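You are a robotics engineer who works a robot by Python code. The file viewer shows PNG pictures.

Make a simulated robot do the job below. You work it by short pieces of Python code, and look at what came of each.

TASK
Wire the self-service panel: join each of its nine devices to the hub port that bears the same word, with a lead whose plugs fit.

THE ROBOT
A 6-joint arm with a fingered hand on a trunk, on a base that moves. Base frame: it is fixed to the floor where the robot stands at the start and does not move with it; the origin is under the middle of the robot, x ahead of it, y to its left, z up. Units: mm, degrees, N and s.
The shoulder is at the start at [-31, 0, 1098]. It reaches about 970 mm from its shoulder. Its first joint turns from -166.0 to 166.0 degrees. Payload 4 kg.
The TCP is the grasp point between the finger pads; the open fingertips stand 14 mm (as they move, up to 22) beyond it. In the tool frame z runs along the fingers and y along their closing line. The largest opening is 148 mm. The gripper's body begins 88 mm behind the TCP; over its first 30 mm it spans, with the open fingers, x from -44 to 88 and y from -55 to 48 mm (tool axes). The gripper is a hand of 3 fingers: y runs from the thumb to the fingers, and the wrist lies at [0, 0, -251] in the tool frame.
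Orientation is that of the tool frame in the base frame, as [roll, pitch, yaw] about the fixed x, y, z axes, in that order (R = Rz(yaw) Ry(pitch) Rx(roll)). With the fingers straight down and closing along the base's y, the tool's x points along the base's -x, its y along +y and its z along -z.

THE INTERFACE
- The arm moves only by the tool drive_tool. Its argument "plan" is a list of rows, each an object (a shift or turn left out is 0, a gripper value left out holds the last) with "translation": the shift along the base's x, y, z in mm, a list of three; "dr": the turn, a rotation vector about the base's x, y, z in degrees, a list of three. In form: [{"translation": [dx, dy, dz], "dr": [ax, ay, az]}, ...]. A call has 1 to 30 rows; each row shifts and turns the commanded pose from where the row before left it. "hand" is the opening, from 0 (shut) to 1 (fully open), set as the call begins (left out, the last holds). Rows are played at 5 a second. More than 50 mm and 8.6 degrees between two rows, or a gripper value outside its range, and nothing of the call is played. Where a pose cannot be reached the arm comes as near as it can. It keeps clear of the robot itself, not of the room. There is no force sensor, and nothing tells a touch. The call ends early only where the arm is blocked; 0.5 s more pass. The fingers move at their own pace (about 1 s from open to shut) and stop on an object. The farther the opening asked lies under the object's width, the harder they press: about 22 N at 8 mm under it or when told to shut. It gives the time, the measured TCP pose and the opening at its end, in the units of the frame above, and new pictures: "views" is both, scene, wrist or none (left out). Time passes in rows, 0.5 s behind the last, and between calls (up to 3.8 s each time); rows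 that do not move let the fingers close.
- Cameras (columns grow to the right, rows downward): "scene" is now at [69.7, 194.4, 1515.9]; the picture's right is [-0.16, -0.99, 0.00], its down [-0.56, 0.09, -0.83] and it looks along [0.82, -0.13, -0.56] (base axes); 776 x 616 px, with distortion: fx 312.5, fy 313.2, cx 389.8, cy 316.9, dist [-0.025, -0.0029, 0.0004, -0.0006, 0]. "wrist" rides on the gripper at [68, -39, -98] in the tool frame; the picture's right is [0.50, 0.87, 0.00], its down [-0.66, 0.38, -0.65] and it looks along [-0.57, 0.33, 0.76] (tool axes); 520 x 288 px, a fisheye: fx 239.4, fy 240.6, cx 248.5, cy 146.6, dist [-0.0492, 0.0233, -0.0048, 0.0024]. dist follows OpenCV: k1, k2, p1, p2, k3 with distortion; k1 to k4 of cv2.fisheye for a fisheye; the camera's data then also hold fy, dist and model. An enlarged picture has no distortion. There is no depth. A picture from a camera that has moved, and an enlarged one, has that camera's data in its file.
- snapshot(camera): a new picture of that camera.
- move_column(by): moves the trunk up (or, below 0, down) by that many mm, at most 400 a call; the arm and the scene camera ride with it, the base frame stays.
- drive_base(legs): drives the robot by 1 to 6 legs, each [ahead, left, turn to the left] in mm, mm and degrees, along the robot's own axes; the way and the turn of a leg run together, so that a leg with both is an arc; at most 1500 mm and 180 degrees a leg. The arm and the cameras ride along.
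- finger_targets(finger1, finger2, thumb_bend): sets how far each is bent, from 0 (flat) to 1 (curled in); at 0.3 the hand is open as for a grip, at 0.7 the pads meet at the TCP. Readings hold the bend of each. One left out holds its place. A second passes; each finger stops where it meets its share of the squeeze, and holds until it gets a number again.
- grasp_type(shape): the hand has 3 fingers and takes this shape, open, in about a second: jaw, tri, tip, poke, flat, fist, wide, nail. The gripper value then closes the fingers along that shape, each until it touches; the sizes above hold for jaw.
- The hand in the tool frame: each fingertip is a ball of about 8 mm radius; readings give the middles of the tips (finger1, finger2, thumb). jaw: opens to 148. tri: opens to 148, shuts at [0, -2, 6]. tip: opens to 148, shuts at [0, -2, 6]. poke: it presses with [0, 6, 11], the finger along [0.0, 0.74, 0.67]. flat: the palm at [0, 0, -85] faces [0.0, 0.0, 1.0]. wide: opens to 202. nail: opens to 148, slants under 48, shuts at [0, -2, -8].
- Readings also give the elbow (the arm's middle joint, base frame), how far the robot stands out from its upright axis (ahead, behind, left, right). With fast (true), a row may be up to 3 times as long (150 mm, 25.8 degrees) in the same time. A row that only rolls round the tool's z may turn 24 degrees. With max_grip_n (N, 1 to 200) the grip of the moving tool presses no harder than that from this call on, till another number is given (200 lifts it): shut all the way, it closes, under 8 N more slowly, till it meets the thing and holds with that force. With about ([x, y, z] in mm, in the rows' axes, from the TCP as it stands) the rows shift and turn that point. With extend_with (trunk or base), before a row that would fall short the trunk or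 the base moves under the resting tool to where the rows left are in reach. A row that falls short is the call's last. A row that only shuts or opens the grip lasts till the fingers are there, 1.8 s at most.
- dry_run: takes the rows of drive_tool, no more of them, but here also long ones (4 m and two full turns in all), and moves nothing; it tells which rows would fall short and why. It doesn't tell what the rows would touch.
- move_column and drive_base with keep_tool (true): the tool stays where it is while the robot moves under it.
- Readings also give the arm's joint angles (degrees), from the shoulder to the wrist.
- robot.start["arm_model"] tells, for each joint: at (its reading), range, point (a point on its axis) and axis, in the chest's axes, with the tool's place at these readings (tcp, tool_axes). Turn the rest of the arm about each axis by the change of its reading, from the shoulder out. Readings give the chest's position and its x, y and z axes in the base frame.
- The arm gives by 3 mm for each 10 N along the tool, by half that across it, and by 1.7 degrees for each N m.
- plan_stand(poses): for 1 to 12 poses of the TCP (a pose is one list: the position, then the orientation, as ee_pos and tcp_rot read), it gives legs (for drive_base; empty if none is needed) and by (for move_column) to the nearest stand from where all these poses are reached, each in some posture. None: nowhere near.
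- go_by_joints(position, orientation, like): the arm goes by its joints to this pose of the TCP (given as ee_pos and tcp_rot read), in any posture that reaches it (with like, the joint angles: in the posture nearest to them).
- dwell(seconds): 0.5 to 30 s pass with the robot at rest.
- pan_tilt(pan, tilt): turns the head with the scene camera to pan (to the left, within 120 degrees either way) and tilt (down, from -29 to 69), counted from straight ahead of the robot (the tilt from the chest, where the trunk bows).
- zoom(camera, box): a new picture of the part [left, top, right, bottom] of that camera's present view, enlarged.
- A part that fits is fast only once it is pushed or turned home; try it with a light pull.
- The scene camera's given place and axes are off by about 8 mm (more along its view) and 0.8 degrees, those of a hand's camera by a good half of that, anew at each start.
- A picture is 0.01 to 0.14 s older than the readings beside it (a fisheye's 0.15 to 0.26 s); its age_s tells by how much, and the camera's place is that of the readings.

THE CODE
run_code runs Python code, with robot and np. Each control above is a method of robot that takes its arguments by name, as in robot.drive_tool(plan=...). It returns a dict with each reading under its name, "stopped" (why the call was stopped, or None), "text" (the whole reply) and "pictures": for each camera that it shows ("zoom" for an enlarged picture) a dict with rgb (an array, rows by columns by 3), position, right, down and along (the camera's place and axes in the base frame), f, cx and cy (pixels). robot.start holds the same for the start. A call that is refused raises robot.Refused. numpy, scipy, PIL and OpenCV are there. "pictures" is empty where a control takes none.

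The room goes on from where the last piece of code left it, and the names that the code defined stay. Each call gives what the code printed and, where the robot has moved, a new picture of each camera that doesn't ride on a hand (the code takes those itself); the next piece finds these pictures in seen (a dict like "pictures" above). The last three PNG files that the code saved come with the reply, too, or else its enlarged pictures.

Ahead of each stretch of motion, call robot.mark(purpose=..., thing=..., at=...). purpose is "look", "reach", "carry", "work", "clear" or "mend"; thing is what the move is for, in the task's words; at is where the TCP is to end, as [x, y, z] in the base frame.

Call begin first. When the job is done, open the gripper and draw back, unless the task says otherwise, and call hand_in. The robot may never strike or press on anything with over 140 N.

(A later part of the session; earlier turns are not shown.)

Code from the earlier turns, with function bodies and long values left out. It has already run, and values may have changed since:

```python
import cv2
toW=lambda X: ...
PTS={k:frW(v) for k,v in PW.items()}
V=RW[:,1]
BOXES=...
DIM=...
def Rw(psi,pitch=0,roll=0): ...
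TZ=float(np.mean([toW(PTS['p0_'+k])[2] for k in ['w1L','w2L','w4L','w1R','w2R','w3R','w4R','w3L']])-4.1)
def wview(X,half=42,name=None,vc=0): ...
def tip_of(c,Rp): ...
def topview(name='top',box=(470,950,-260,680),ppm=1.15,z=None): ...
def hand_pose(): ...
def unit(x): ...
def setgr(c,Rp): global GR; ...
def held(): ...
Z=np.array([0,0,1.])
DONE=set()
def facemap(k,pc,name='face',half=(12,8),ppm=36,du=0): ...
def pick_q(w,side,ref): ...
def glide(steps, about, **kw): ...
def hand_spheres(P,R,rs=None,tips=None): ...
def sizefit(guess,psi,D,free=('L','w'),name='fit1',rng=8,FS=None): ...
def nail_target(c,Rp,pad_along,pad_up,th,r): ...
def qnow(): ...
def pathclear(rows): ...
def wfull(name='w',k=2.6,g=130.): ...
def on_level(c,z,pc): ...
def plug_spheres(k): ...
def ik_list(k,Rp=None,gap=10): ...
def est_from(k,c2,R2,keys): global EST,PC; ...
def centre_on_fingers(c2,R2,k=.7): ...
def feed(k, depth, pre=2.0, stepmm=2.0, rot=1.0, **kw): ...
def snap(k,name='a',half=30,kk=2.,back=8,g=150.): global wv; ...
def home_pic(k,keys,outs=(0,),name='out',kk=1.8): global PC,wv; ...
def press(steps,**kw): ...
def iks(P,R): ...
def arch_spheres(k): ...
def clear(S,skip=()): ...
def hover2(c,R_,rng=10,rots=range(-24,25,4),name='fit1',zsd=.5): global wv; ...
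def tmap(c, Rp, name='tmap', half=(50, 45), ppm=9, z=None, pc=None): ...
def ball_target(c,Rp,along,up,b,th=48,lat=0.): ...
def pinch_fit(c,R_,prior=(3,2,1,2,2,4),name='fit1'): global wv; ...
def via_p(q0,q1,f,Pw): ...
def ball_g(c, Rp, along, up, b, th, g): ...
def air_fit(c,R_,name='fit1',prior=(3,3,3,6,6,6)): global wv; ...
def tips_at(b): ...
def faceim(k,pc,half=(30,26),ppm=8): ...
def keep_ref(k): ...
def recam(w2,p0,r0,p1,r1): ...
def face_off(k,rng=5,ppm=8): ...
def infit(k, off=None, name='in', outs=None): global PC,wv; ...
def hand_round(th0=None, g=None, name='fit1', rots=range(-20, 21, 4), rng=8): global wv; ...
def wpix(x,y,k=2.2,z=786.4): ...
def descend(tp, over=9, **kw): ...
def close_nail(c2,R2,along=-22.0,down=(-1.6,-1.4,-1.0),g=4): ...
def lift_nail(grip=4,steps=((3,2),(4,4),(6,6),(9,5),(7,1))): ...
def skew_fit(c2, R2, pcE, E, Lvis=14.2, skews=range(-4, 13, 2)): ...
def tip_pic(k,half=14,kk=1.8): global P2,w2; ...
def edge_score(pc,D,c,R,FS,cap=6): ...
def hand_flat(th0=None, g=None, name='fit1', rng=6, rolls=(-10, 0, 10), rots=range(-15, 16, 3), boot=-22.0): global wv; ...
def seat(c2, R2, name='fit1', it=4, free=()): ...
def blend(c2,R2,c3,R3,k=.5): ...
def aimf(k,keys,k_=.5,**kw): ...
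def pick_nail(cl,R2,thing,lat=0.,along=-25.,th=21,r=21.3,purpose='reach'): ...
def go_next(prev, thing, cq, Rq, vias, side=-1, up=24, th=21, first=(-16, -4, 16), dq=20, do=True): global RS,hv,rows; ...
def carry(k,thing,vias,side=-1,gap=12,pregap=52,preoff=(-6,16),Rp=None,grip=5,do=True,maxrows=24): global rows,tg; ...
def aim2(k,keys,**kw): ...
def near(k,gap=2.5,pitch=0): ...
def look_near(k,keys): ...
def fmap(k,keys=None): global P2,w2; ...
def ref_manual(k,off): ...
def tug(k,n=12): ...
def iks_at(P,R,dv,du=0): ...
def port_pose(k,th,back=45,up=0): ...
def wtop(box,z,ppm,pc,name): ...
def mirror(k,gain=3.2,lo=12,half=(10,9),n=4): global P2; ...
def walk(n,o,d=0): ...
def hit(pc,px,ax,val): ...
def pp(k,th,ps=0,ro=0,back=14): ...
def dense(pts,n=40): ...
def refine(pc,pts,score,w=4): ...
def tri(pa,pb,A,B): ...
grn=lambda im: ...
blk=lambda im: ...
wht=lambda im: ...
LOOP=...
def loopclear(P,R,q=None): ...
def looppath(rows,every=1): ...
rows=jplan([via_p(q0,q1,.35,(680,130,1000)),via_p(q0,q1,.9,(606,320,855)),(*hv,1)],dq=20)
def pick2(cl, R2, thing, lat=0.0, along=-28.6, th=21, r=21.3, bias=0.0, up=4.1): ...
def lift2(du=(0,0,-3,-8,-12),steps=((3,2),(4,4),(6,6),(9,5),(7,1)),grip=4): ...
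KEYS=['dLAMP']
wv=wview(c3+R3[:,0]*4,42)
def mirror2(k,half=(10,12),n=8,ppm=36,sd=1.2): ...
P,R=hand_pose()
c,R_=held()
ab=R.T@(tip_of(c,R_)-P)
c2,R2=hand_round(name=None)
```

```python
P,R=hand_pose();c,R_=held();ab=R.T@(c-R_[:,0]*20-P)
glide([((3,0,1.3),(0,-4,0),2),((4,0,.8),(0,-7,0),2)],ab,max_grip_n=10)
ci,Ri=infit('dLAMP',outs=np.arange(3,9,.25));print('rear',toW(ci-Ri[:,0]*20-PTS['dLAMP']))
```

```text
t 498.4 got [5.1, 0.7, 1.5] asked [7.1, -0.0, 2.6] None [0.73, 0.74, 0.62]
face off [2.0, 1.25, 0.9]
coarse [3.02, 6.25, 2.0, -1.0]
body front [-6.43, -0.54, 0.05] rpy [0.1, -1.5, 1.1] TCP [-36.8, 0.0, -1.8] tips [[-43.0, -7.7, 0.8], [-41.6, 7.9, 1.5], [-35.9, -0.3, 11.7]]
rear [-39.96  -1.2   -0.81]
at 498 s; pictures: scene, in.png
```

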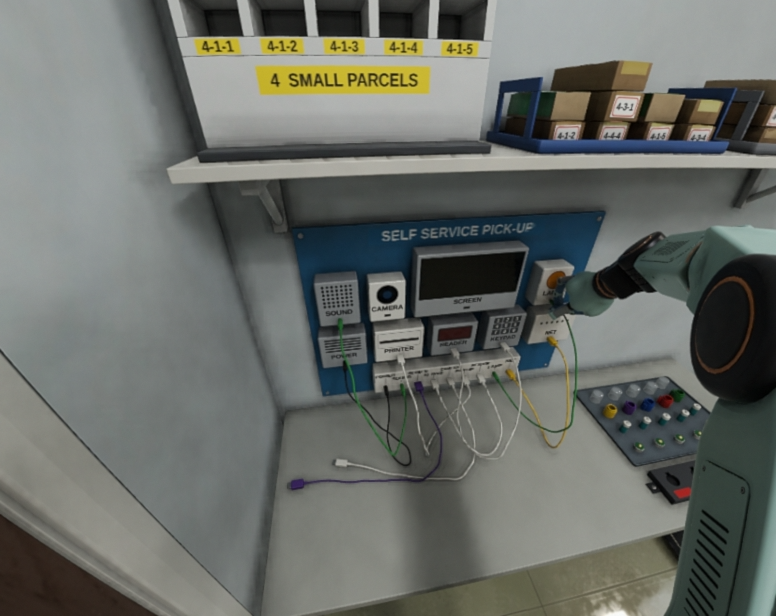

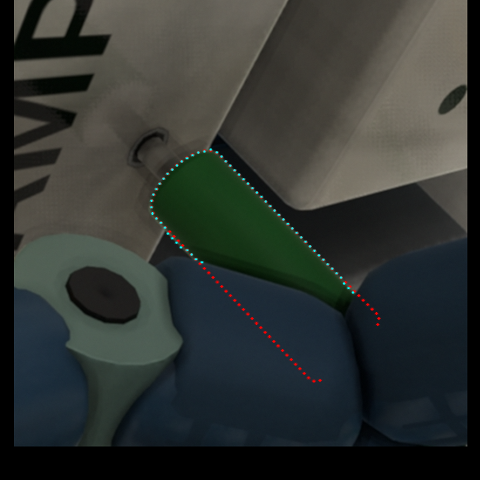

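```python
press([(1.5,.3,.9),(2.4,.1,.5),(2.4,0,0),(2.4,0,0),(2.2,0,0)],max_grip_n=20)
ci,Ri=infit('dLAMP',outs=np.arange(-1,6,.25));snap('dLAMP','a')
```

```text
t 499.7 asked [10.9, 0.4, 1.4] got [6.7, -0.7, 1.8] None [[8.0, 3.6, -5.8], [-7.6, 3.1, -6.2], [0.4, -8.0, -10.1]]
face off [1.5, 0.0, 0.94]
coarse [3.8, -0.75, 0.0, 0.0]
body front [0.44, 0.24, -0.13] rpy [-0.0, 0.5, 0.3] TCP [-29.8, 0.1, 0.8] tips [[-36.3, -7.9, 2.8], [-36.1, 7.7, 3.5], [-30.2, -0.3, 13.6]]
at 500 s; pictures: scene, in.png, a.png
```

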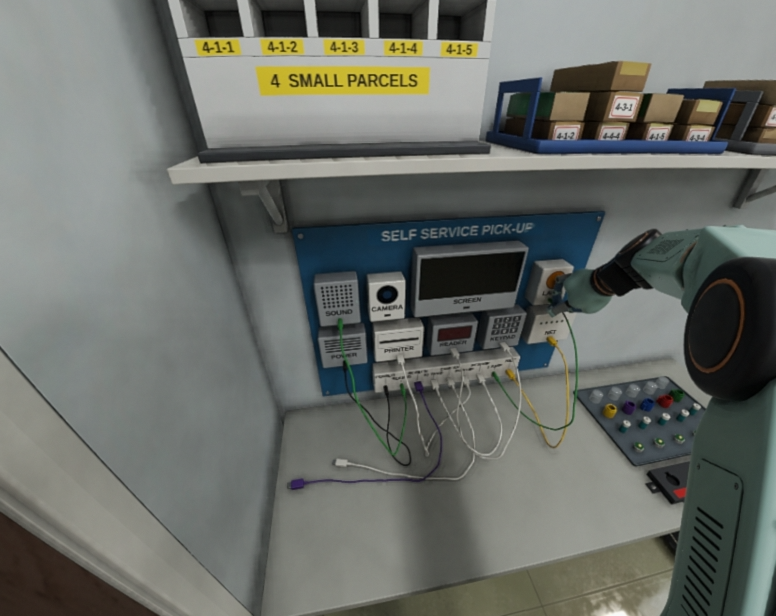

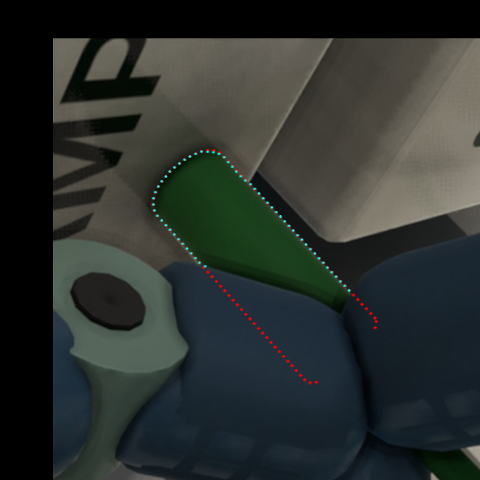

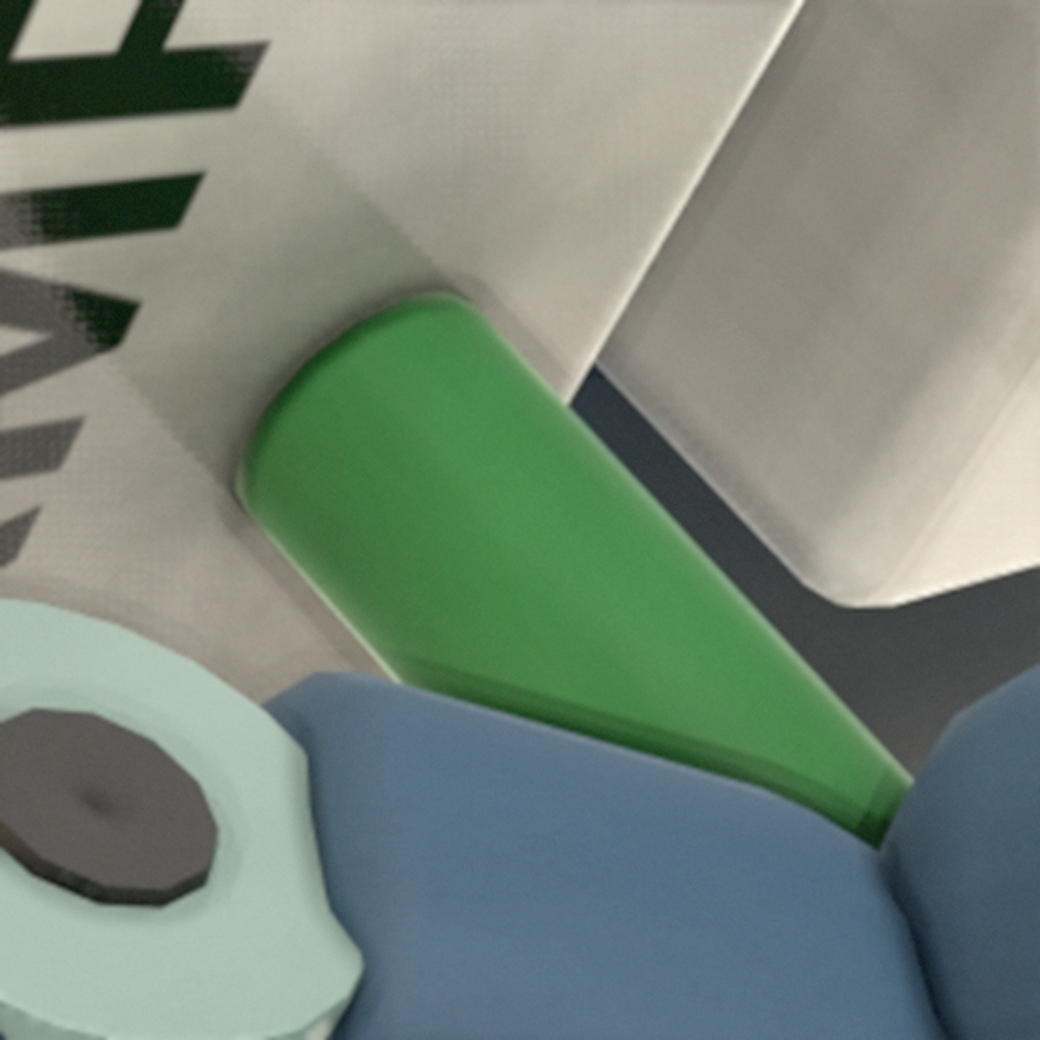

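```python
tug('dLAMP',11.5);print(len(DONE))
cq,Rq,_=sizefit((717,604),90,DIM['hdmi'],free=())
topview(box=(640,950,440,700),ppm=3.2,z=TZ)
RS=(21,21,21)
for up,th in ((24,22),(3.2,22),(30,39)):
    t=nail_target(cq,Rq,-28.6,up,th,21.3);S=hand_spheres(*t);print(th,'left-most',(S[:,1]+S[:,3]).max().round(),loopclear(*t,pick_q(t,1,qnow()))['green'])
```

```text
t 501.1 asked [-11.5, 0.0, 0.0] got [-2.6, -0.2, -0.4] None [[7.8, 1.1, -5.4], [-7.9, 0.3, -5.2], [0.5, -8.9, -8.1]]
face off [0.62, -0.38, 0.93]
coarse [3.76, 0.0, -1.0, 2.0]
body front [0.01, 0.24, 0.15] rpy [0.0, 1.5, -0.1] TCP [-32.4, 0.7, 0.9] tips [[-36.7, -7.1, 4.2], [-36.0, 8.6, 4.6], [-30.9, 0.2, 12.8]]
16
fit c [716.74, 604.13, 784.37] rpy [-0.0, 0.0, 90.9] {} n [159] sd [0.05, 0.05, 0.05, 0.29, 0.11, 0.32]
22 left-most 639.0 (-5, 'wrist', [736, 449, 1035])
22 left-most 639.0 (-3, 'wrist', [733, 447, 1029])
39 left-most 622.0 (-48, 'wrist', [716, 436, 1009])
at 501 s; pictures: scene, in.png, fit1.png, top.png
```

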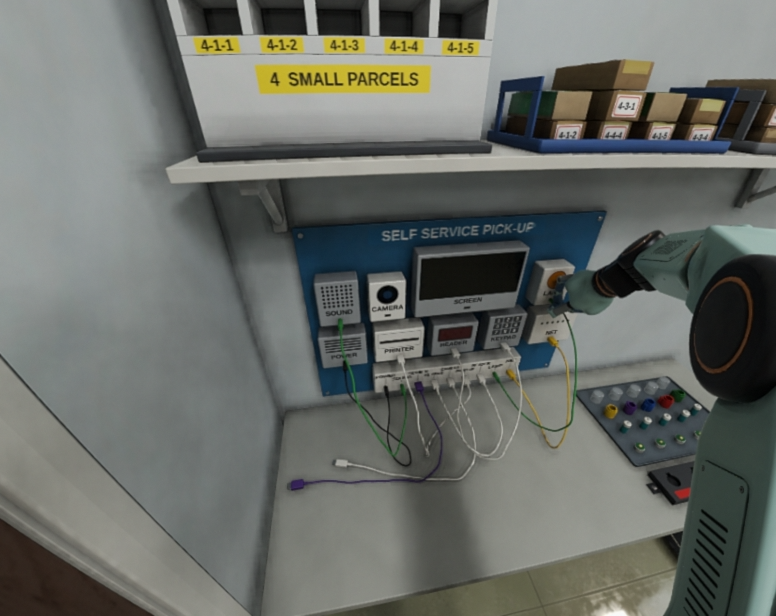

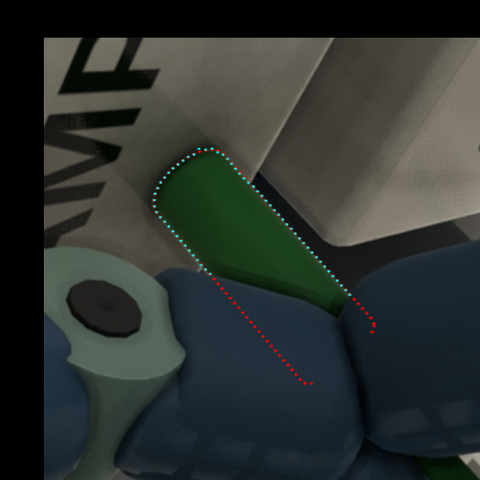

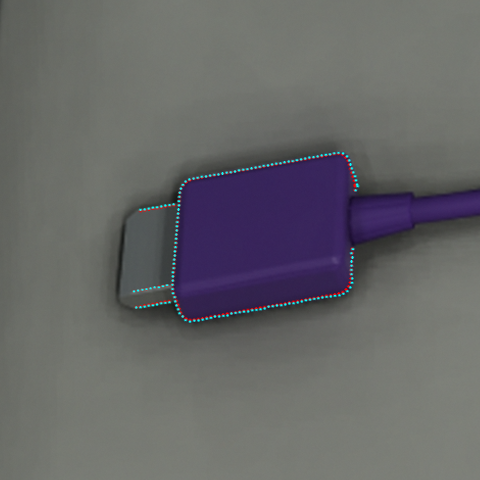

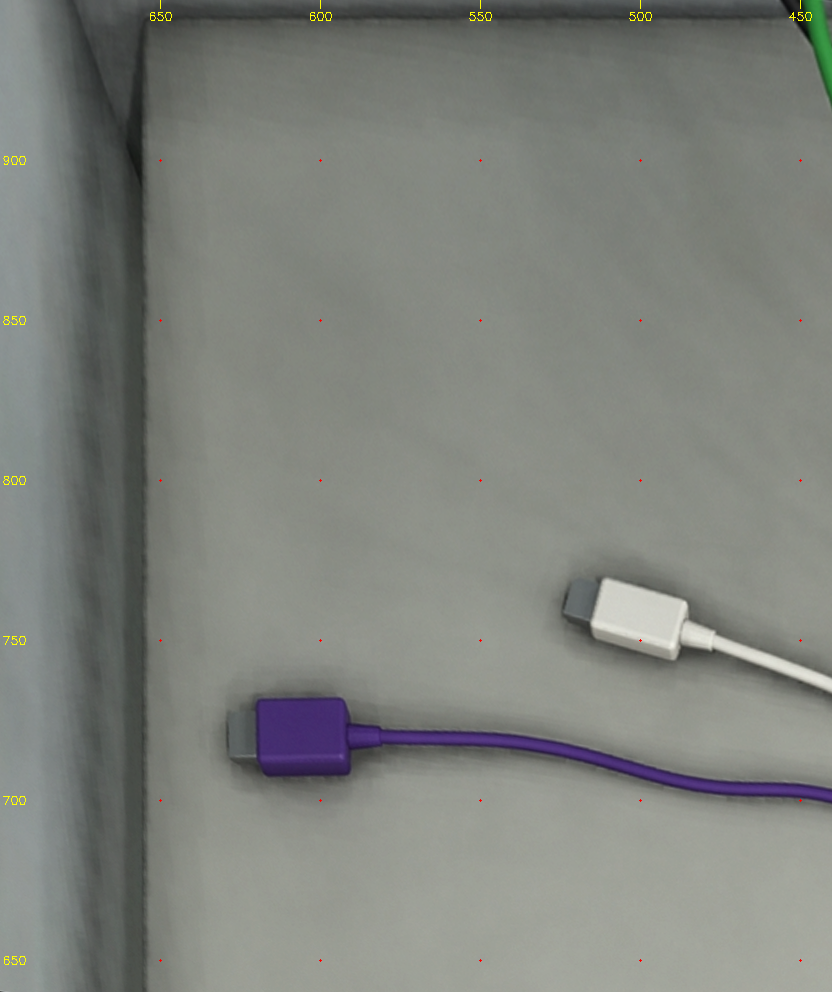

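```python
BOXES['lwall']=([-500,674,0],[950,900,2500]);BOXES['frame']=([425,650,0],[505,900,2200]);BOXES['handle']=([255,605,1000],[395,700,1060])
LOOP['green2']=dense([(850,-43,1119),(785,-43,1094),(730,-35,1026),(692,-15,970),(681,10,908),(702,25,876),(759,45,868),(850,59,889)],60)
VI=[(.1,(770,-38,1160)),(.42,(630,170,1080)),(.72,(590,420,960)),(.94,(635,565,855))]
go_next('green lead at the LAMP device','purple SCREEN lead, left plug',cq,Rq,VI,side=1,first=(-16,0,16),th=21.5,do=False);RS=(21,21,21);print(pathclear(rows));looppath(rows)
```

```text
rows 23 max 43 7.7 clear {'up': 5.1, 'table': 21.6, 'lwall': 35.0, 'plugs': 1.4, 'arch': 10.7} q [[35, 24, 79, 42, 41, 122], [36, 21, 82, 41, 40, 121], [39, 11, 94, 41, 40, 119], [25, -10, 128, 37, 37, 108], [-11, 7, 128, 34, 34, 98], [-26, 33, 106, 32, 32, 90], [-24, 45, 90, 31, 32, 88]]
path [[855, -43, 1120], [802, -45, 1155], [733, -1, 1149], [684, 64, 1121], [640, 132, 1090], [637, 209, 1070], [636, 289, 1037], [618, 365, 999], [585, 429, 952], [590, 500, 905], [630, 562, 860], [697, 589, 813]]
dry: every row is in reach
{'hub': 168.3, 'low': 64.4, 'up': 5.7, 'wall': 54.2, 'shelf': 77.4, 'table': 20.5, 'lwall': 31.6, 'tray': 314.8, 'strip': 388.3, 'tab': 406.8, 'frame': 122.1, 'handle': 196.4, 'plugs': 7.8, 'arch': 10.7}
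   0 [840, -42, 1135] {'green2': (16, 'f1')}
   21 [697, 589, 813] {'green': (6, 'wrist')}
   22 [717, 591, 805] {'green': (0, 'wrist')}
at 501 s; pictures: scene
```

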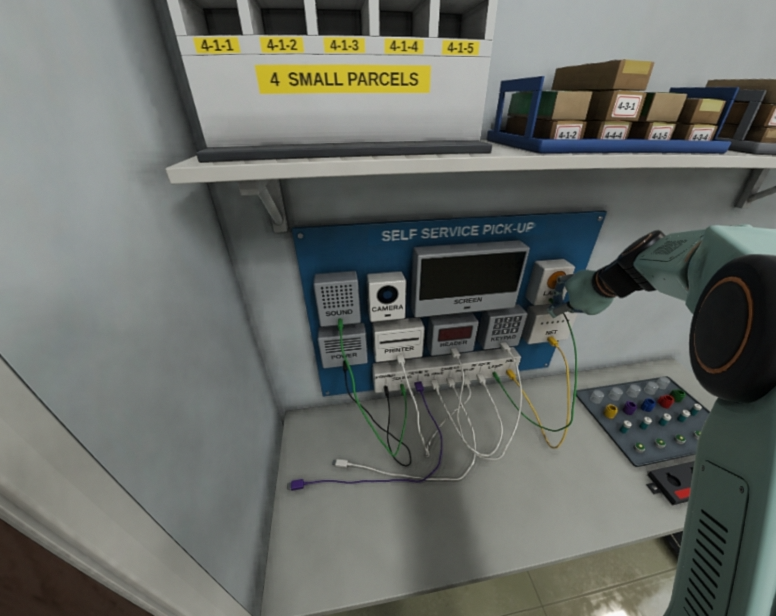

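```python
go_next('green lead at the LAMP device','purple SCREEN lead, left plug',cq,Rq,VI,side=1,first=(-16,0,16),th=21.5)
CUR='hdmi';DD=DIM['hdmi']
c2,R2=hover2(cq,Rq,zsd=1.5);cl=on_level(c2,784.15,wv);print(toW(cl))
```

```text
rows 23 max 43 7.7 clear {'up': 5.1, 'table': 21.6, 'lwall': 35.0, 'plugs': 1.4, 'arch': 10.7} q [[35, 24, 79, 42, 41, 122], [36, 21, 82, 41, 40, 121], [39, 11, 94, 41, 40, 119], [25, -10, 128, 37, 37, 108], [-11, 7, 128, 34, 34, 98], [-26, 33, 106, 32, 32, 90], [-24, 45, 90, 31, 32, 88]]
path [[855, -43, 1120], [802, -45, 1155], [733, -1, 1149], [684, 64, 1121], [640, 132, 1090], [637, 209, 1070], [636, 289, 1037], [618, 365, 999], [585, 429, 952], [590, 500, 905], [630, 562, 860], [697, 589, 813]]
dry: every row is in reach
t 502.4 at [ 759.49  -29.79 1161.1 ] q [ 39.   9.  96.  40.  40. 118.] bend [0.72, 0.72, 0.6]
t 506.9 at [713.36 592.34 805.3 ] err [-3.58  0.87  0.47] [-0.21, 0.4, 0.07] q [-25.  45.  90.  31.  32.  89.] bend [0.68, 0.68, 0.56]
fit c [716.59, 604.35, 786.62] rpy [0.1, -0.1, 90.9] {} n [148] sd [0.11, 0.05, 0.21, 0.42, 0.48, 0.28]
tips in plug [[-23.8, -15.0, 22.1], [-25.9, 20.9, 22.4]] seen - expected [-0.2, 0.2, 2.3]
[715.17 604.54 784.15]
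at 507 s; pictures: scene, fit1.png
```

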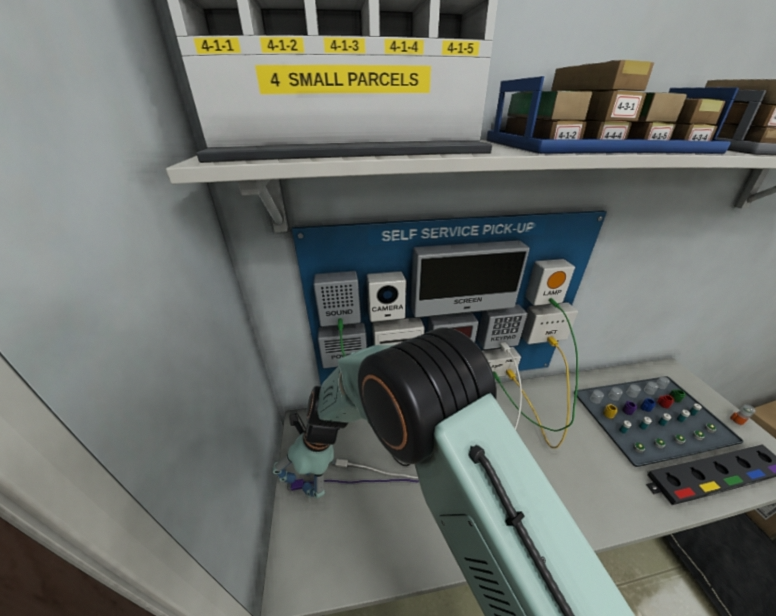

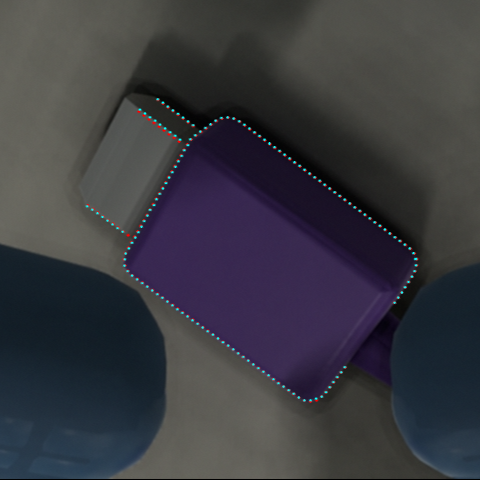

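```python
c4,R4=pick2((cl+c2)/2,R2,'purple SCREEN lead, left plug',along=-28.8,th=22,up=2.8)
```

```text
t 508.0 at [717.2, 588.4, 784.2] left [-1.1, 0.1, 0.5] None
fit c [715.88, 604.11, 784.16] rpy [0.1, -0.1, 90.6] {} n [97] sd [0.16, 0.07, 0.27, 0.47, 0.47, 0.34]
tips in plug [[-27.3, -19.4, 3.8], [-29.2, 16.5, 3.6]] seen - expected [-0.0, -0.3, -1.2]
t 509.5 None [0.74, 0.73, 0.6]
[[9.3, 4.9, -9.6], [-9.0, 4.8, -8.0], [0.4, -13.4, -11.4]] [716.36 588.82 783.85]
fit c [715.4, 604.08, 784.5] rpy [0.9, 1.7, 92.1] {} n [82] sd [0.31, 0.21, 0.57, 1.51, 1.65, 0.92]
tips in plug [[-23.9, -9.3, 5.9], [-22.6, 8.9, 4.0]] th_eff 24.2 skew -1.7
at 510 s; pictures: scene, fit0.png
```

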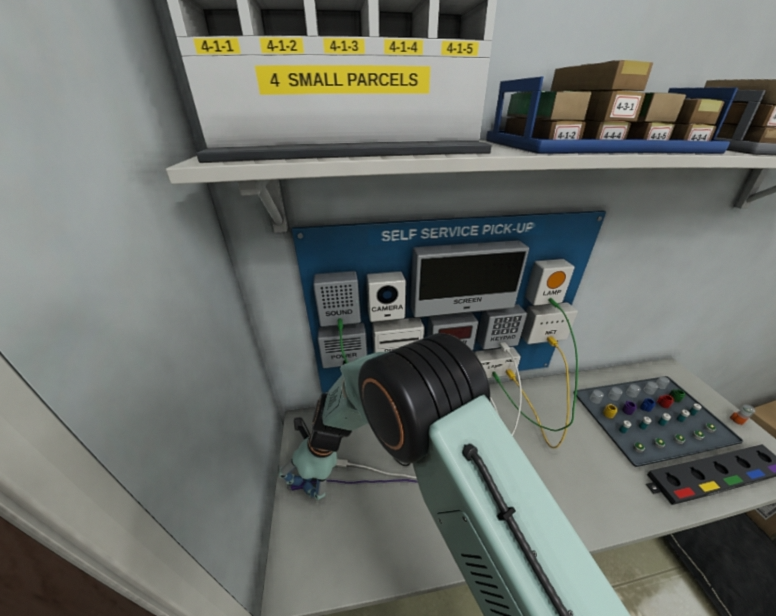

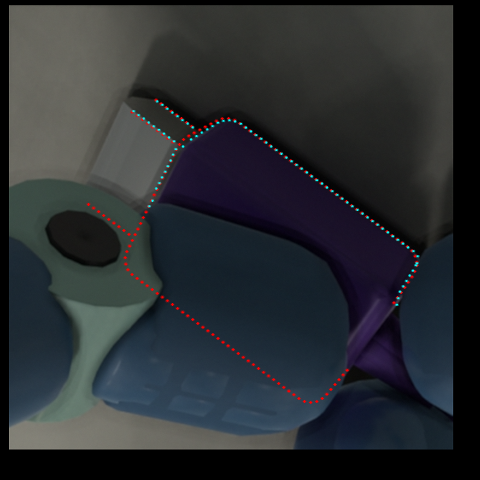

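```python
lift2(du=(0,0,-6,-18,-28),steps=((3,2),(4,4),(6,4),(9,2),(8,0)));RS=(9,9,13)
c2,R2=hand_flat(30,(0,-15,8),name='fit0');c3,R3=seat(c2,R2,name=None);setgr(*blend(c2,R2,c3,R3));print(toW(held()[0]))
KEYS=['dSCREEN'];print(ik_list('dSCREEN',Rw(0,-2)))
VI=[(.06,(620,560,845)),(.28,(580,445,940)),(.6,(605,280,1050)),(.87,(690,180,1125))]
carry('dSCREEN','purple SCREEN lead, left plug',VI,side=1,gap=15,Rp=Rw(0,-2),do=False);looppath(rows)
```

```text
511.0 [[8.8, 3.4, -9.3], [-9.3, 4.0, -9.6], [-0.1, -12.4, -9.7]] [663.81 586.22 810.5 ]
fit c [663.66, 603.79, 809.14] rpy [-0.6, 3.8, 88.5] {} n [86] sd [0.42, 0.5, 0.85, 1.05, 1.47, 0.66]
score 5.06 in tool [0.33, -13.6, 10.31] th_eff 37.9 skew 2.0 roll 0.1 tips in plug [[-25.2, -9.3, 5.0], [-26.4, 8.7, 4.9], [-13.3, 0.0, 15.0]]
fit c [663.97, 603.52, 809.67] rpy [-1.1, 3.9, 88.5] {} n [85] sd [0.1, 0.13, 0.21, 1.01, 1.37, 0.66]
seated: in tool [0.64, -13.67, 9.71] th_eff 38.0 skew 2.0 roll -0.3 tips in plug [[-24.9, -9.1, 4.4], [-26.2, 9.0, 4.4], [-13.0, 0.2, 14.5]] score 5.05
[663.82 603.65 809.41]
[[13, 9, 100, 26, 24, 146], [13, 9, 100, -154, -24, -34]]
rows 18 max 45 8.0 clear {'up': 28.1, 'table': 25.4} q [[-21, 41, 106, 70, 30, 47], [-21, 32, 116, 68, 30, 53], [-11, 8, 134, 59, 29, 74], [10, -14, 139, 46, 27, 104], [18, -11, 124, 35, 26, 130], [15, 3, 107, 29, 25, 142], [13, 9, 101, 27, 24, 146]]
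path [[664, 586, 811], [617, 558, 849], [583, 495, 901], [586, 427, 958], [602, 360, 1015], [605, 292, 1050], [634, 230, 1073], [688, 181, 1124], [771, 166, 1140], [834, 172, 1117]]
dry: every row is in reach
[([648, 617, 819], [1, 5, 88]), ([602, 568, 872], [5, 7, 82]), ([592, 496, 921], [5, 10, 69]), ([618, 426, 982], [2, 8, 54]), ([636, 350, 1034], [-2, 6, 38]), ([647, 277, 1050], [-1, 7, 23]), ([699, 209, 1095], [-2, 3, 9]), ([767, 171, 1144], [-2, -2, 2]), ([854, 167, 1129], [0, -2, 0]), ([873, 172, 1119], [0, -2, 0])]
{'hub': 177.6, 'low': 69.1, 'up': 28.1, 'wall': 76.6, 'shelf': 92.4, 'table': 29.5, 'lwall': 58.0, 'tray': 443.5, 'strip': 472.9, 'tab': 477.2, 'frame': 124.0, 'handle': 198.2, 'plugs': 114.3, 'arch': 66.6}
   0 [647, 577, 822] {'green': (17, 'wrist')}
at 511 s; pictures: scene, fit0.png
```

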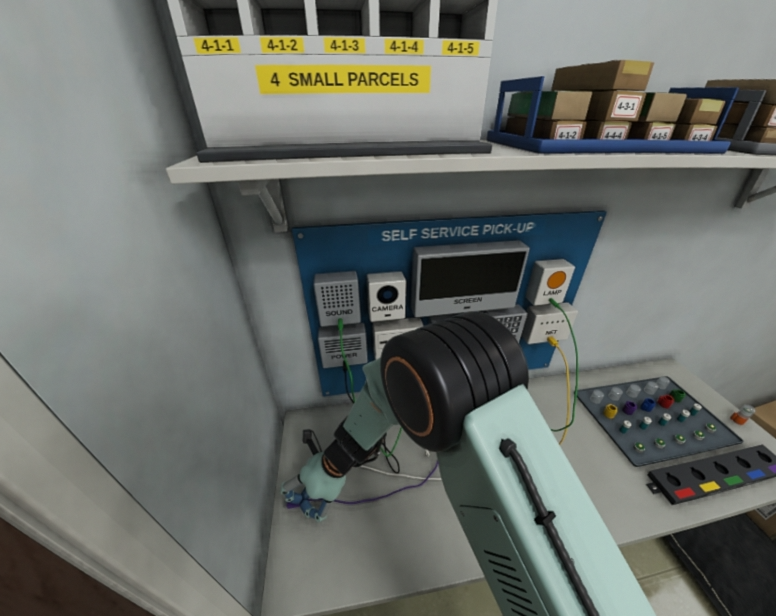

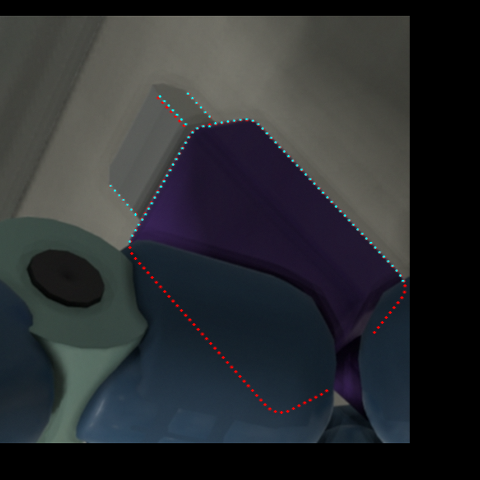

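```python
carry('dSCREEN','purple SCREEN lead, left plug',VI,side=1,gap=15,Rp=Rw(0,2),grip=6)
c4,R4=aim2('dSCREEN',KEYS);keep_ref('dSCREEN');snap('dSCREEN','a',half=40,back=14)
```

```text
rows 18 max 45 8.0 clear {'up': 24.6, 'table': 25.4} q [[-21, 41, 106, 70, 30, 47], [-21, 32, 116, 67, 30, 53], [-11, 9, 133, 57, 30, 76], [10, -13, 137, 41, 31, 108], [18, -9, 121, 28, 31, 136], [15, 4, 103, 22, 31, 149], [13, 10, 97, 20, 30, 153]]
path [[664, 586, 811], [617, 557, 849], [582, 494, 901], [586, 427, 958], [604, 360, 1015], [606, 291, 1050], [633, 230, 1073], [688, 181, 1123], [771, 165, 1142], [833, 172, 1120]]
dry: every row is in reach
t 515.2 at [ 836.51  173.12 1118.1 ] err [ 2.97  1.55 -1.71] [0.13, -0.11, 0.09] q [ 13.  10.  97.  20.  30. 153.] bend [0.74, 0.74, 0.62]
[[7.6, 2.8, -8.0], [-7.7, 3.4, -7.9], [-0.1, -9.1, -9.9]]
fit c [854.25, 173.08, 1119.93] rpy [3.7, 0.9, 3.2] {} n [86] sd [0.45, 0.42, 0.76, 1.16, 1.29, 0.81]
score 5.08 in tool [0.32, -16.13, 8.77] th_eff 37.0 skew -1.1 roll 3.4 tips in plug [[-25.3, -6.7, 2.4], [-25.5, 8.6, 1.0], [-16.8, 1.4, 10.6]]
ports [('dSCREEN', 44)] corr [0.67, -0.11, -0.2, 0.07, 0.12, 0.22] bias -0.42 rms 0.44
tip - port [-11.4, 2.17, -0.37] rpy [3.6, 1.1, 3.0]
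fit c [854.9, 173.9, 1118.65] rpy [3.7, -0.5, 2.5] {} n [86] sd [0.15, 0.12, 0.23, 1.19, 1.05, 0.75]
seated: in tool [-0.47, -15.91, 10.21] th_eff 35.7 skew -0.5 roll 3.4 tips in plug [[-25.9, -7.6, 4.3], [-26.2, 7.7, 3.0], [-17.3, 0.5, 12.4]] score 5.04
ports [('dSCREEN', 44)] corr [0.66, -0.11, -0.21, 0.07, 0.13, 0.19] bias -0.41 rms 0.45
tip - port [-10.73, 2.74, -1.12] rpy [3.6, -0.3, 2.4]
ports [('dSCREEN', 44)] corr [0.64, -0.12, -0.22, 0.07, 0.15, 0.18] bias -0.42 rms 0.45
tip - port [-11.07, 2.45, -0.74] rpy [3.6, 0.4, 2.7]
at 515 s; pictures: scene, fit0.png, a.png
```

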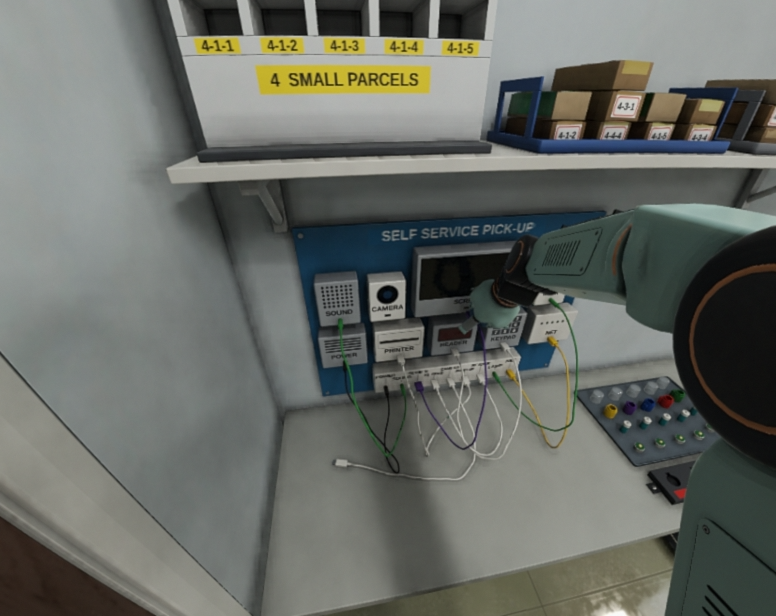

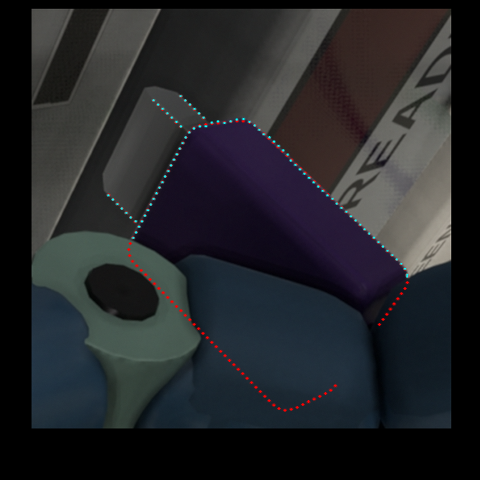

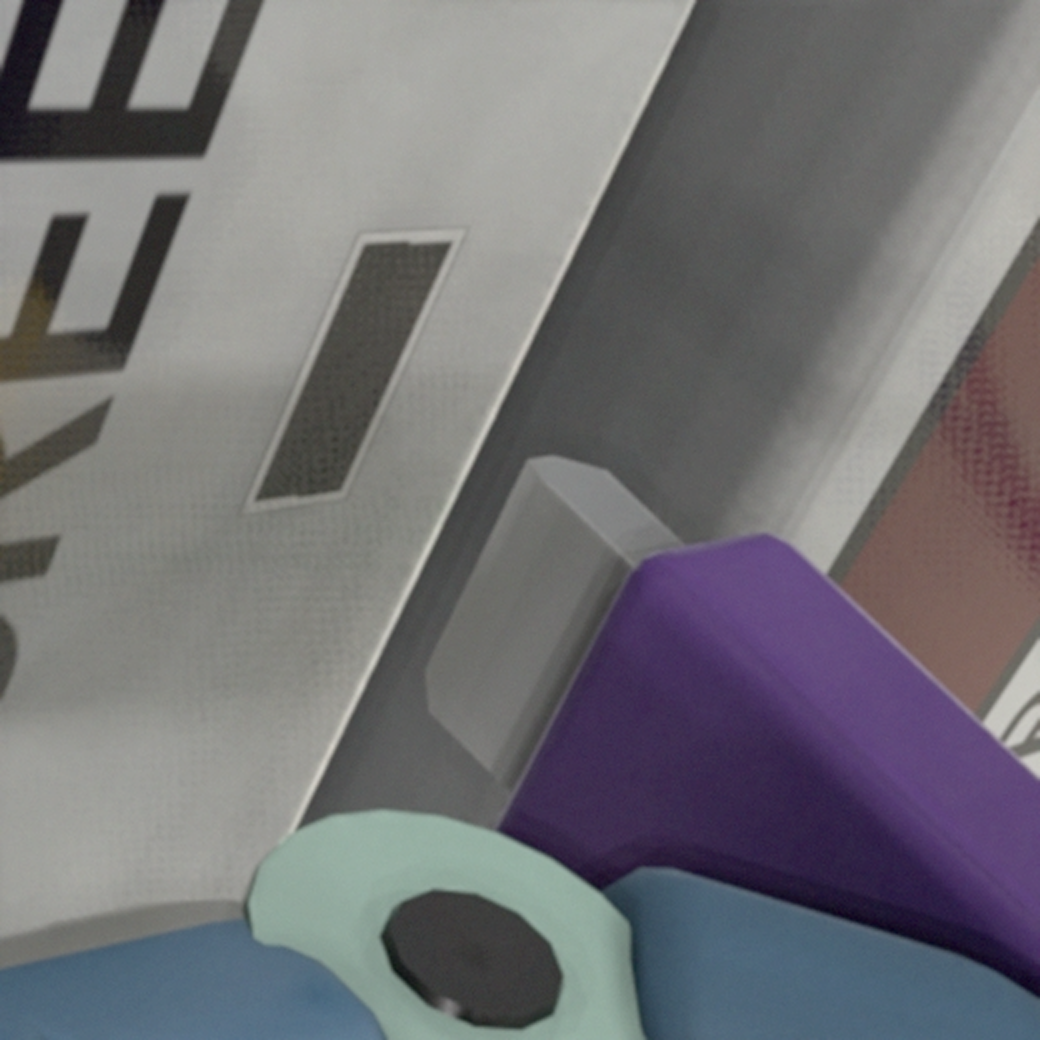

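```python
print(ik_list('dSCREEN',Rw(0,-1),3),ik_list('dSCREEN',Rw(0,-1),-9))
assert [s for s in ik_list('dSCREEN',Rw(0,-1),3) if s[4]>0 and s[5]<170]
near('dSCREEN',gap=2.8,pitch=-1);c4,R4=look_near('dSCREEN',KEYS);mirror('dSCREEN',half=(12,9));print(qnow())
```

```text
[[10, 11, 98, 8, 26, 165]] [[10, 12, 95, 8, 27, 166]]
t 516.2 asked [8.3, -0.6, -0.2] [-3.5, -1.5, -2.7] got [7.5, -0.7, 0.3] None [[7.6, 2.8, -8.0], [-7.7, 3.4, -7.9], [-0.1, -9.1, -9.9]]
fit c [861.63, 171.63, 1120.81] rpy [-0.2, -0.5, 0.2] {} n [84] sd [0.58, 0.41, 0.94, 1.24, 1.38, 0.83]
score 4.93 in tool [0.38, -16.21, 8.71] th_eff 37.0 skew -0.9 roll 2.9 tips in plug [[-25.4, -6.7, 2.2], [-25.5, 8.6, 1.0], [-16.9, 1.3, 10.5]]
fit c [862.22, 172.19, 1119.71] rpy [-0.7, -1.7, -0.4] {} n [87] sd [0.16, 0.09, 0.23, 1.22, 1.05, 0.73]
seated: in tool [-0.24, -16.03, 9.91] th_eff 35.8 skew -0.2 roll 2.4 tips in plug [[-25.8, -7.6, 3.8], [-26.1, 7.7, 2.8], [-17.2, 0.4, 12.0]] score 4.8
ports [('dSCREEN', 33)] corr [0.49, 0.21, -0.07, -0.02, 0.12, 0.12] bias -0.3 rms 0.49
tip - port [-3.91, 0.26, 0.89] rpy [-0.5, -1.0, -0.1]
per mm of gap [0.89, -1.39] model end on map [3.75, -4.53]
{'hub': 175.4, 'low': 63.4, 'up': 18.2, 'wall': 66.7, 'shelf': 78.3, 'table': 330.6, 'lwall': 437.3, 'tray': 450.3, 'strip': 506.7, 'tab': 521.4, 'frame': 449.0, 'handle': 522.4, 'plugs': 114.8, 'arch': 121.3}
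face off [-0.25, 1.25, 0.92] per mm [0.9, -1.4]
[ 10.46  10.4    0.    97.65   9.36  25.94 163.81]
at 516 s; pictures: scene, fit0.png, face.png, a.png
```

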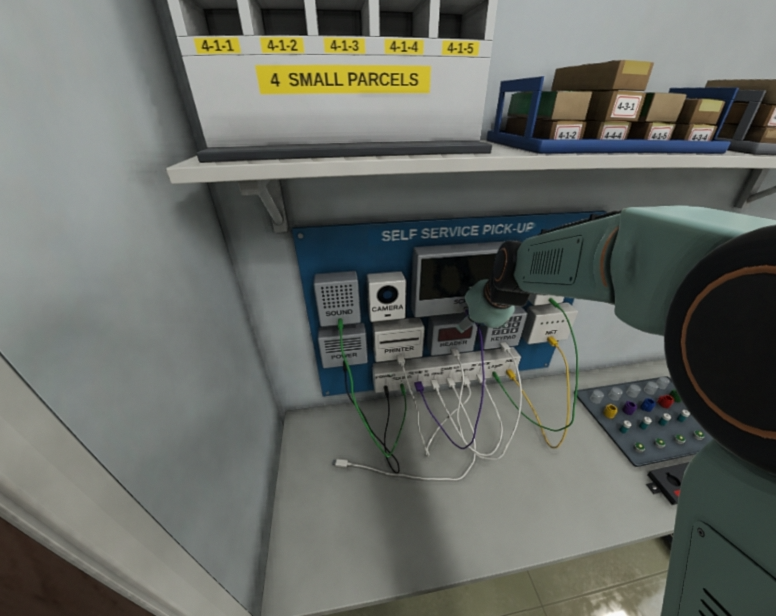

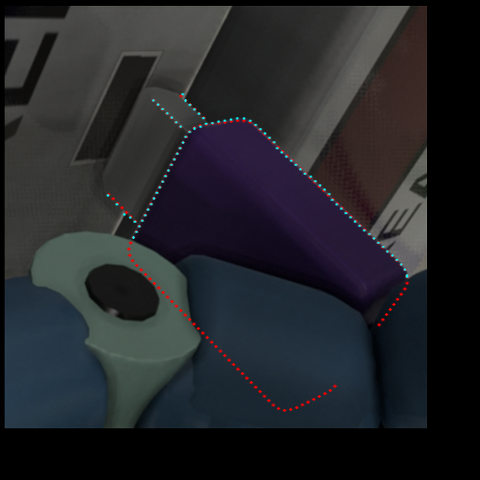

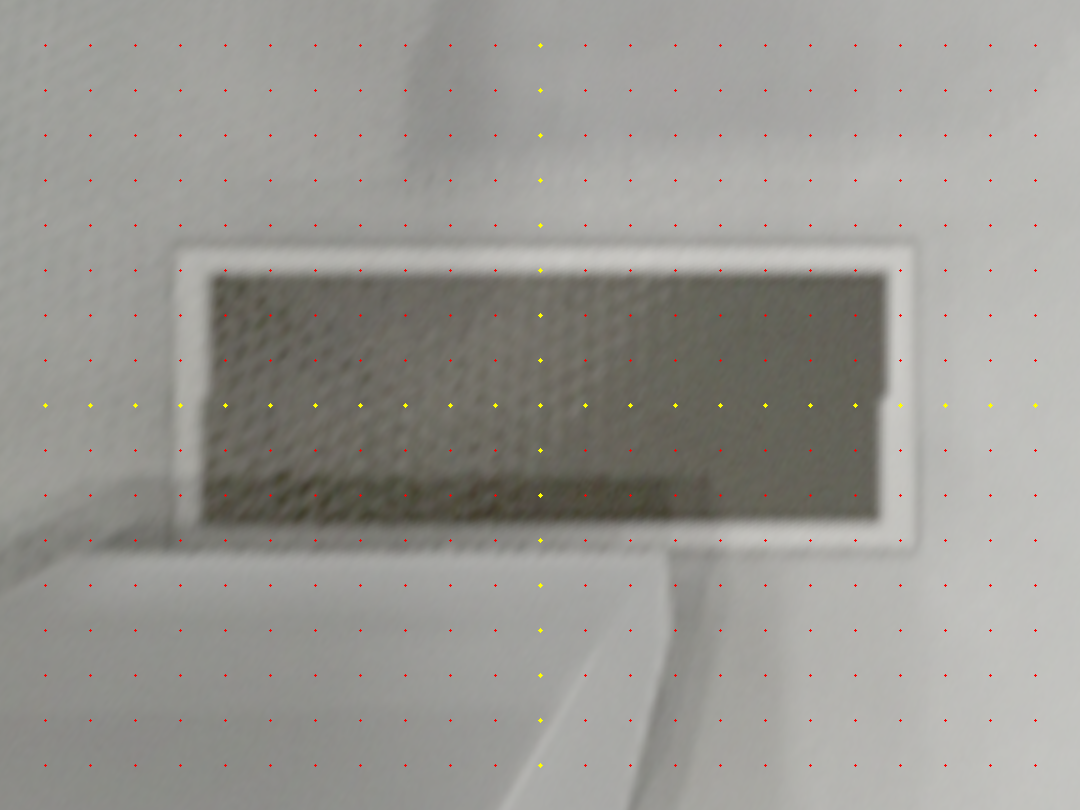

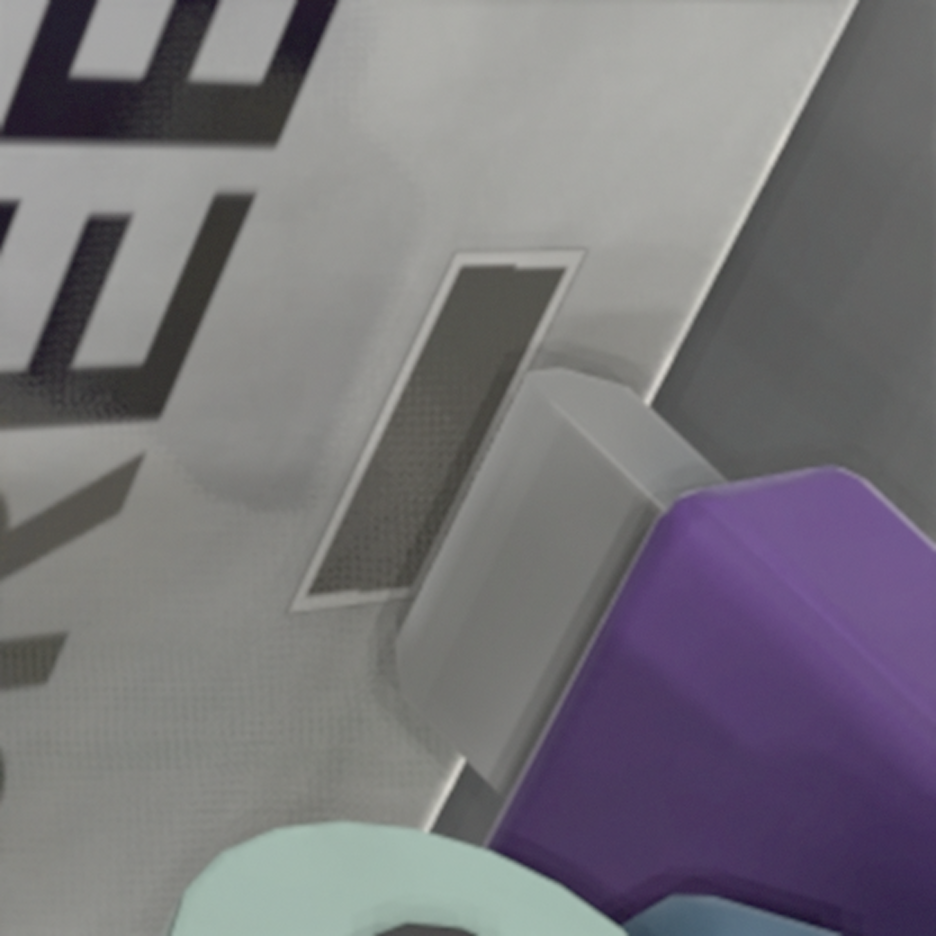

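```python
press([(1.5,-.3,-.9),(2.7,0,-.1),(3,0,0)]);ci,Ri=infit('dSCREEN',outs=np.arange(3.5,10,.25));mirror('dSCREEN',half=(12,9));print('rear',toW(ci-Ri[:,0]*24-PTS['dSCREEN']))
```

```text
t 517.5 asked [7.2, -0.3, -1.0] got [5.1, 0.3, -1.0] None [[7.6, 2.8, -8.0], [-7.7, 3.4, -7.9], [-0.1, -9.1, -9.9]]
face off [0.12, 0.62, 0.96]
coarse [3.28, 7.75, 0.0, -1.0]
body front [-7.74, -0.38, -0.17] rpy [-1.3, -0.9, -1.6] TCP [-39.9, 0.4, -2.4] tips [[-47.1, -6.9, 2.6], [-47.3, 8.4, 1.3], [-38.7, 1.2, 10.9]]
face off [0.12, 0.62, 0.95] per mm [0.96, -1.49]
rear [-45.52   0.65  -0.76]
at 518 s; pictures: scene, in.png, face.png, a.png
```

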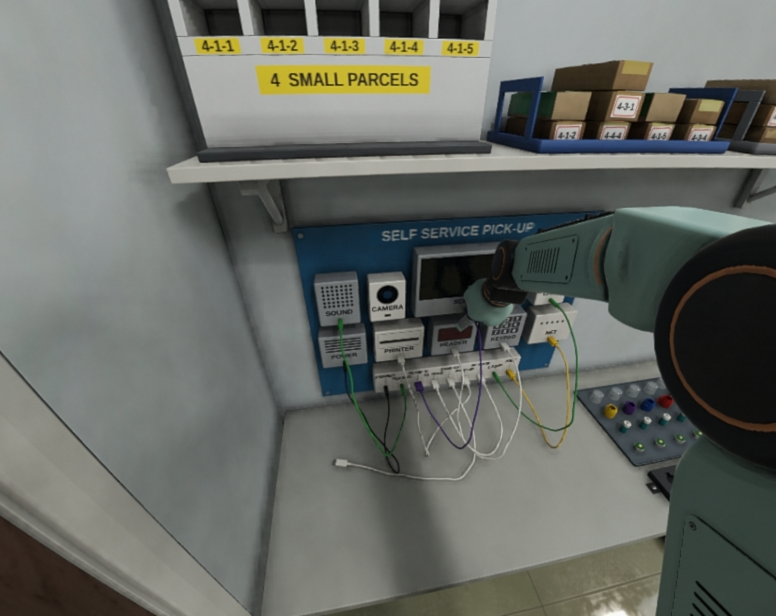

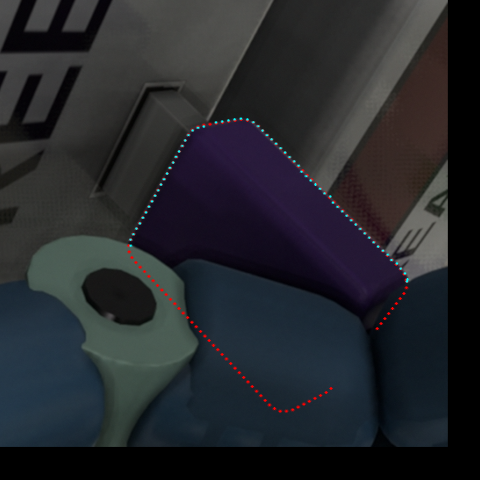

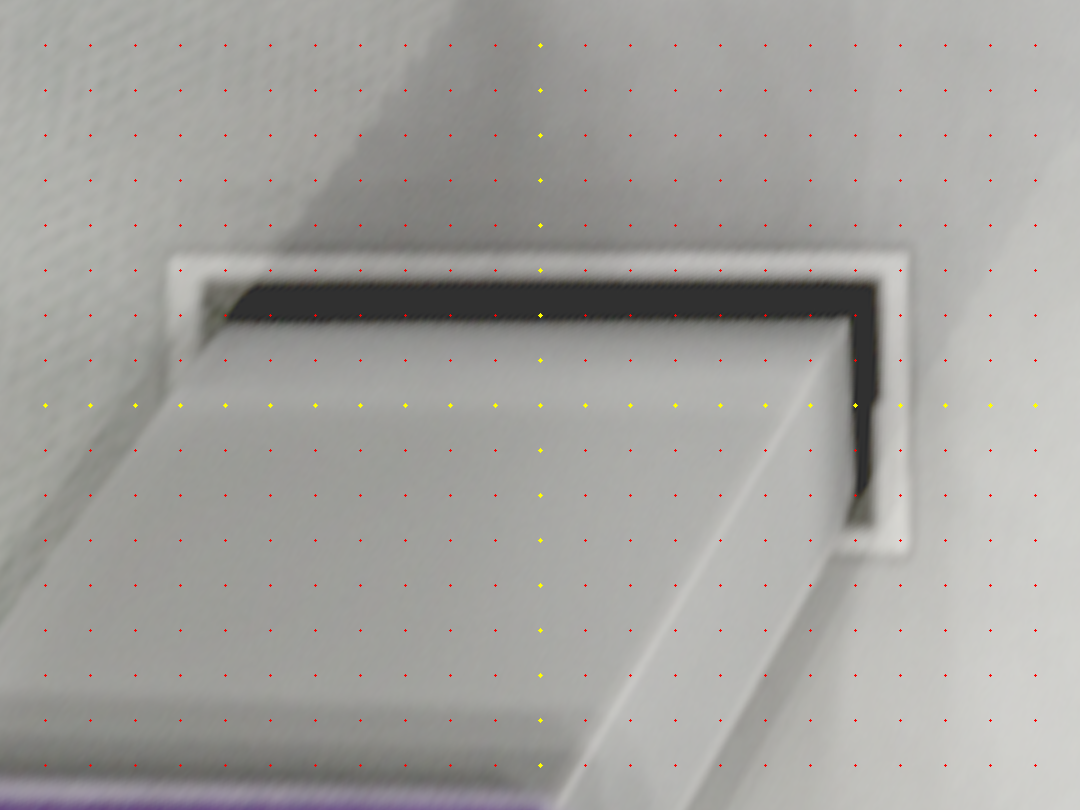

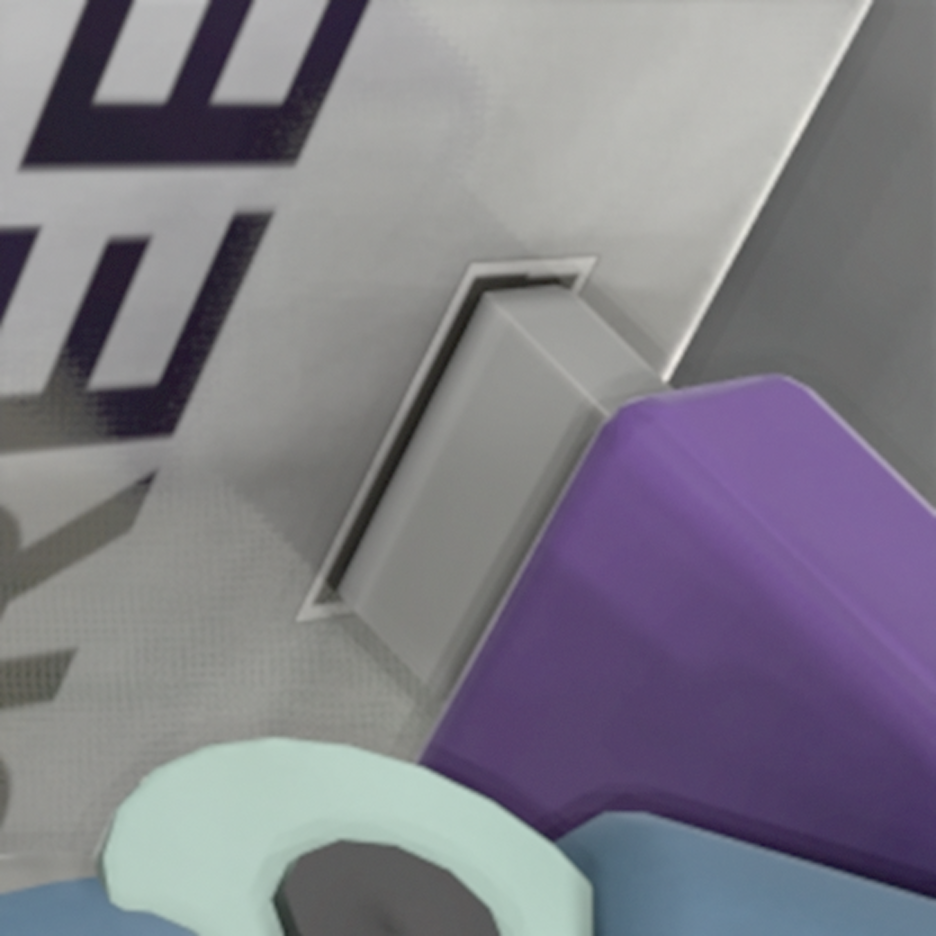

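```python
P,R=hand_pose();c,R_=held();ab=R.T@(c-R_[:,0]*24-P)
glide([((2,-.2,.4),(0,-1.5,0),1),((3.2,-.1,.4),(0,-3,0),2)],ab,max_grip_n=10)
ci,Ri=infit('dSCREEN',outs=np.arange(2.5,7.5,.25));print('rear',toW(ci-Ri[:,0]*24-PTS['dSCREEN']))
```

```text
t 518.5 got [3.7, -0.2, 0.8] asked [5.3, -0.3, 1.2] None [0.74, 0.74, 0.88]
face off [0.88, 0.75, 0.94]
coarse [3.34, 4.75, 1.0, -2.0]
body front [-4.77, -0.34, -0.38] rpy [-0.8, -1.1, -0.3] TCP [-36.1, -0.5, -2.0] tips [[-44.8, -8.1, 1.8], [-43.8, 7.5, 1.2], [-37.9, 0.2, 11.5]]
rear [-42.56  -0.16  -1.12]
at 519 s; pictures: scene, in.png
```

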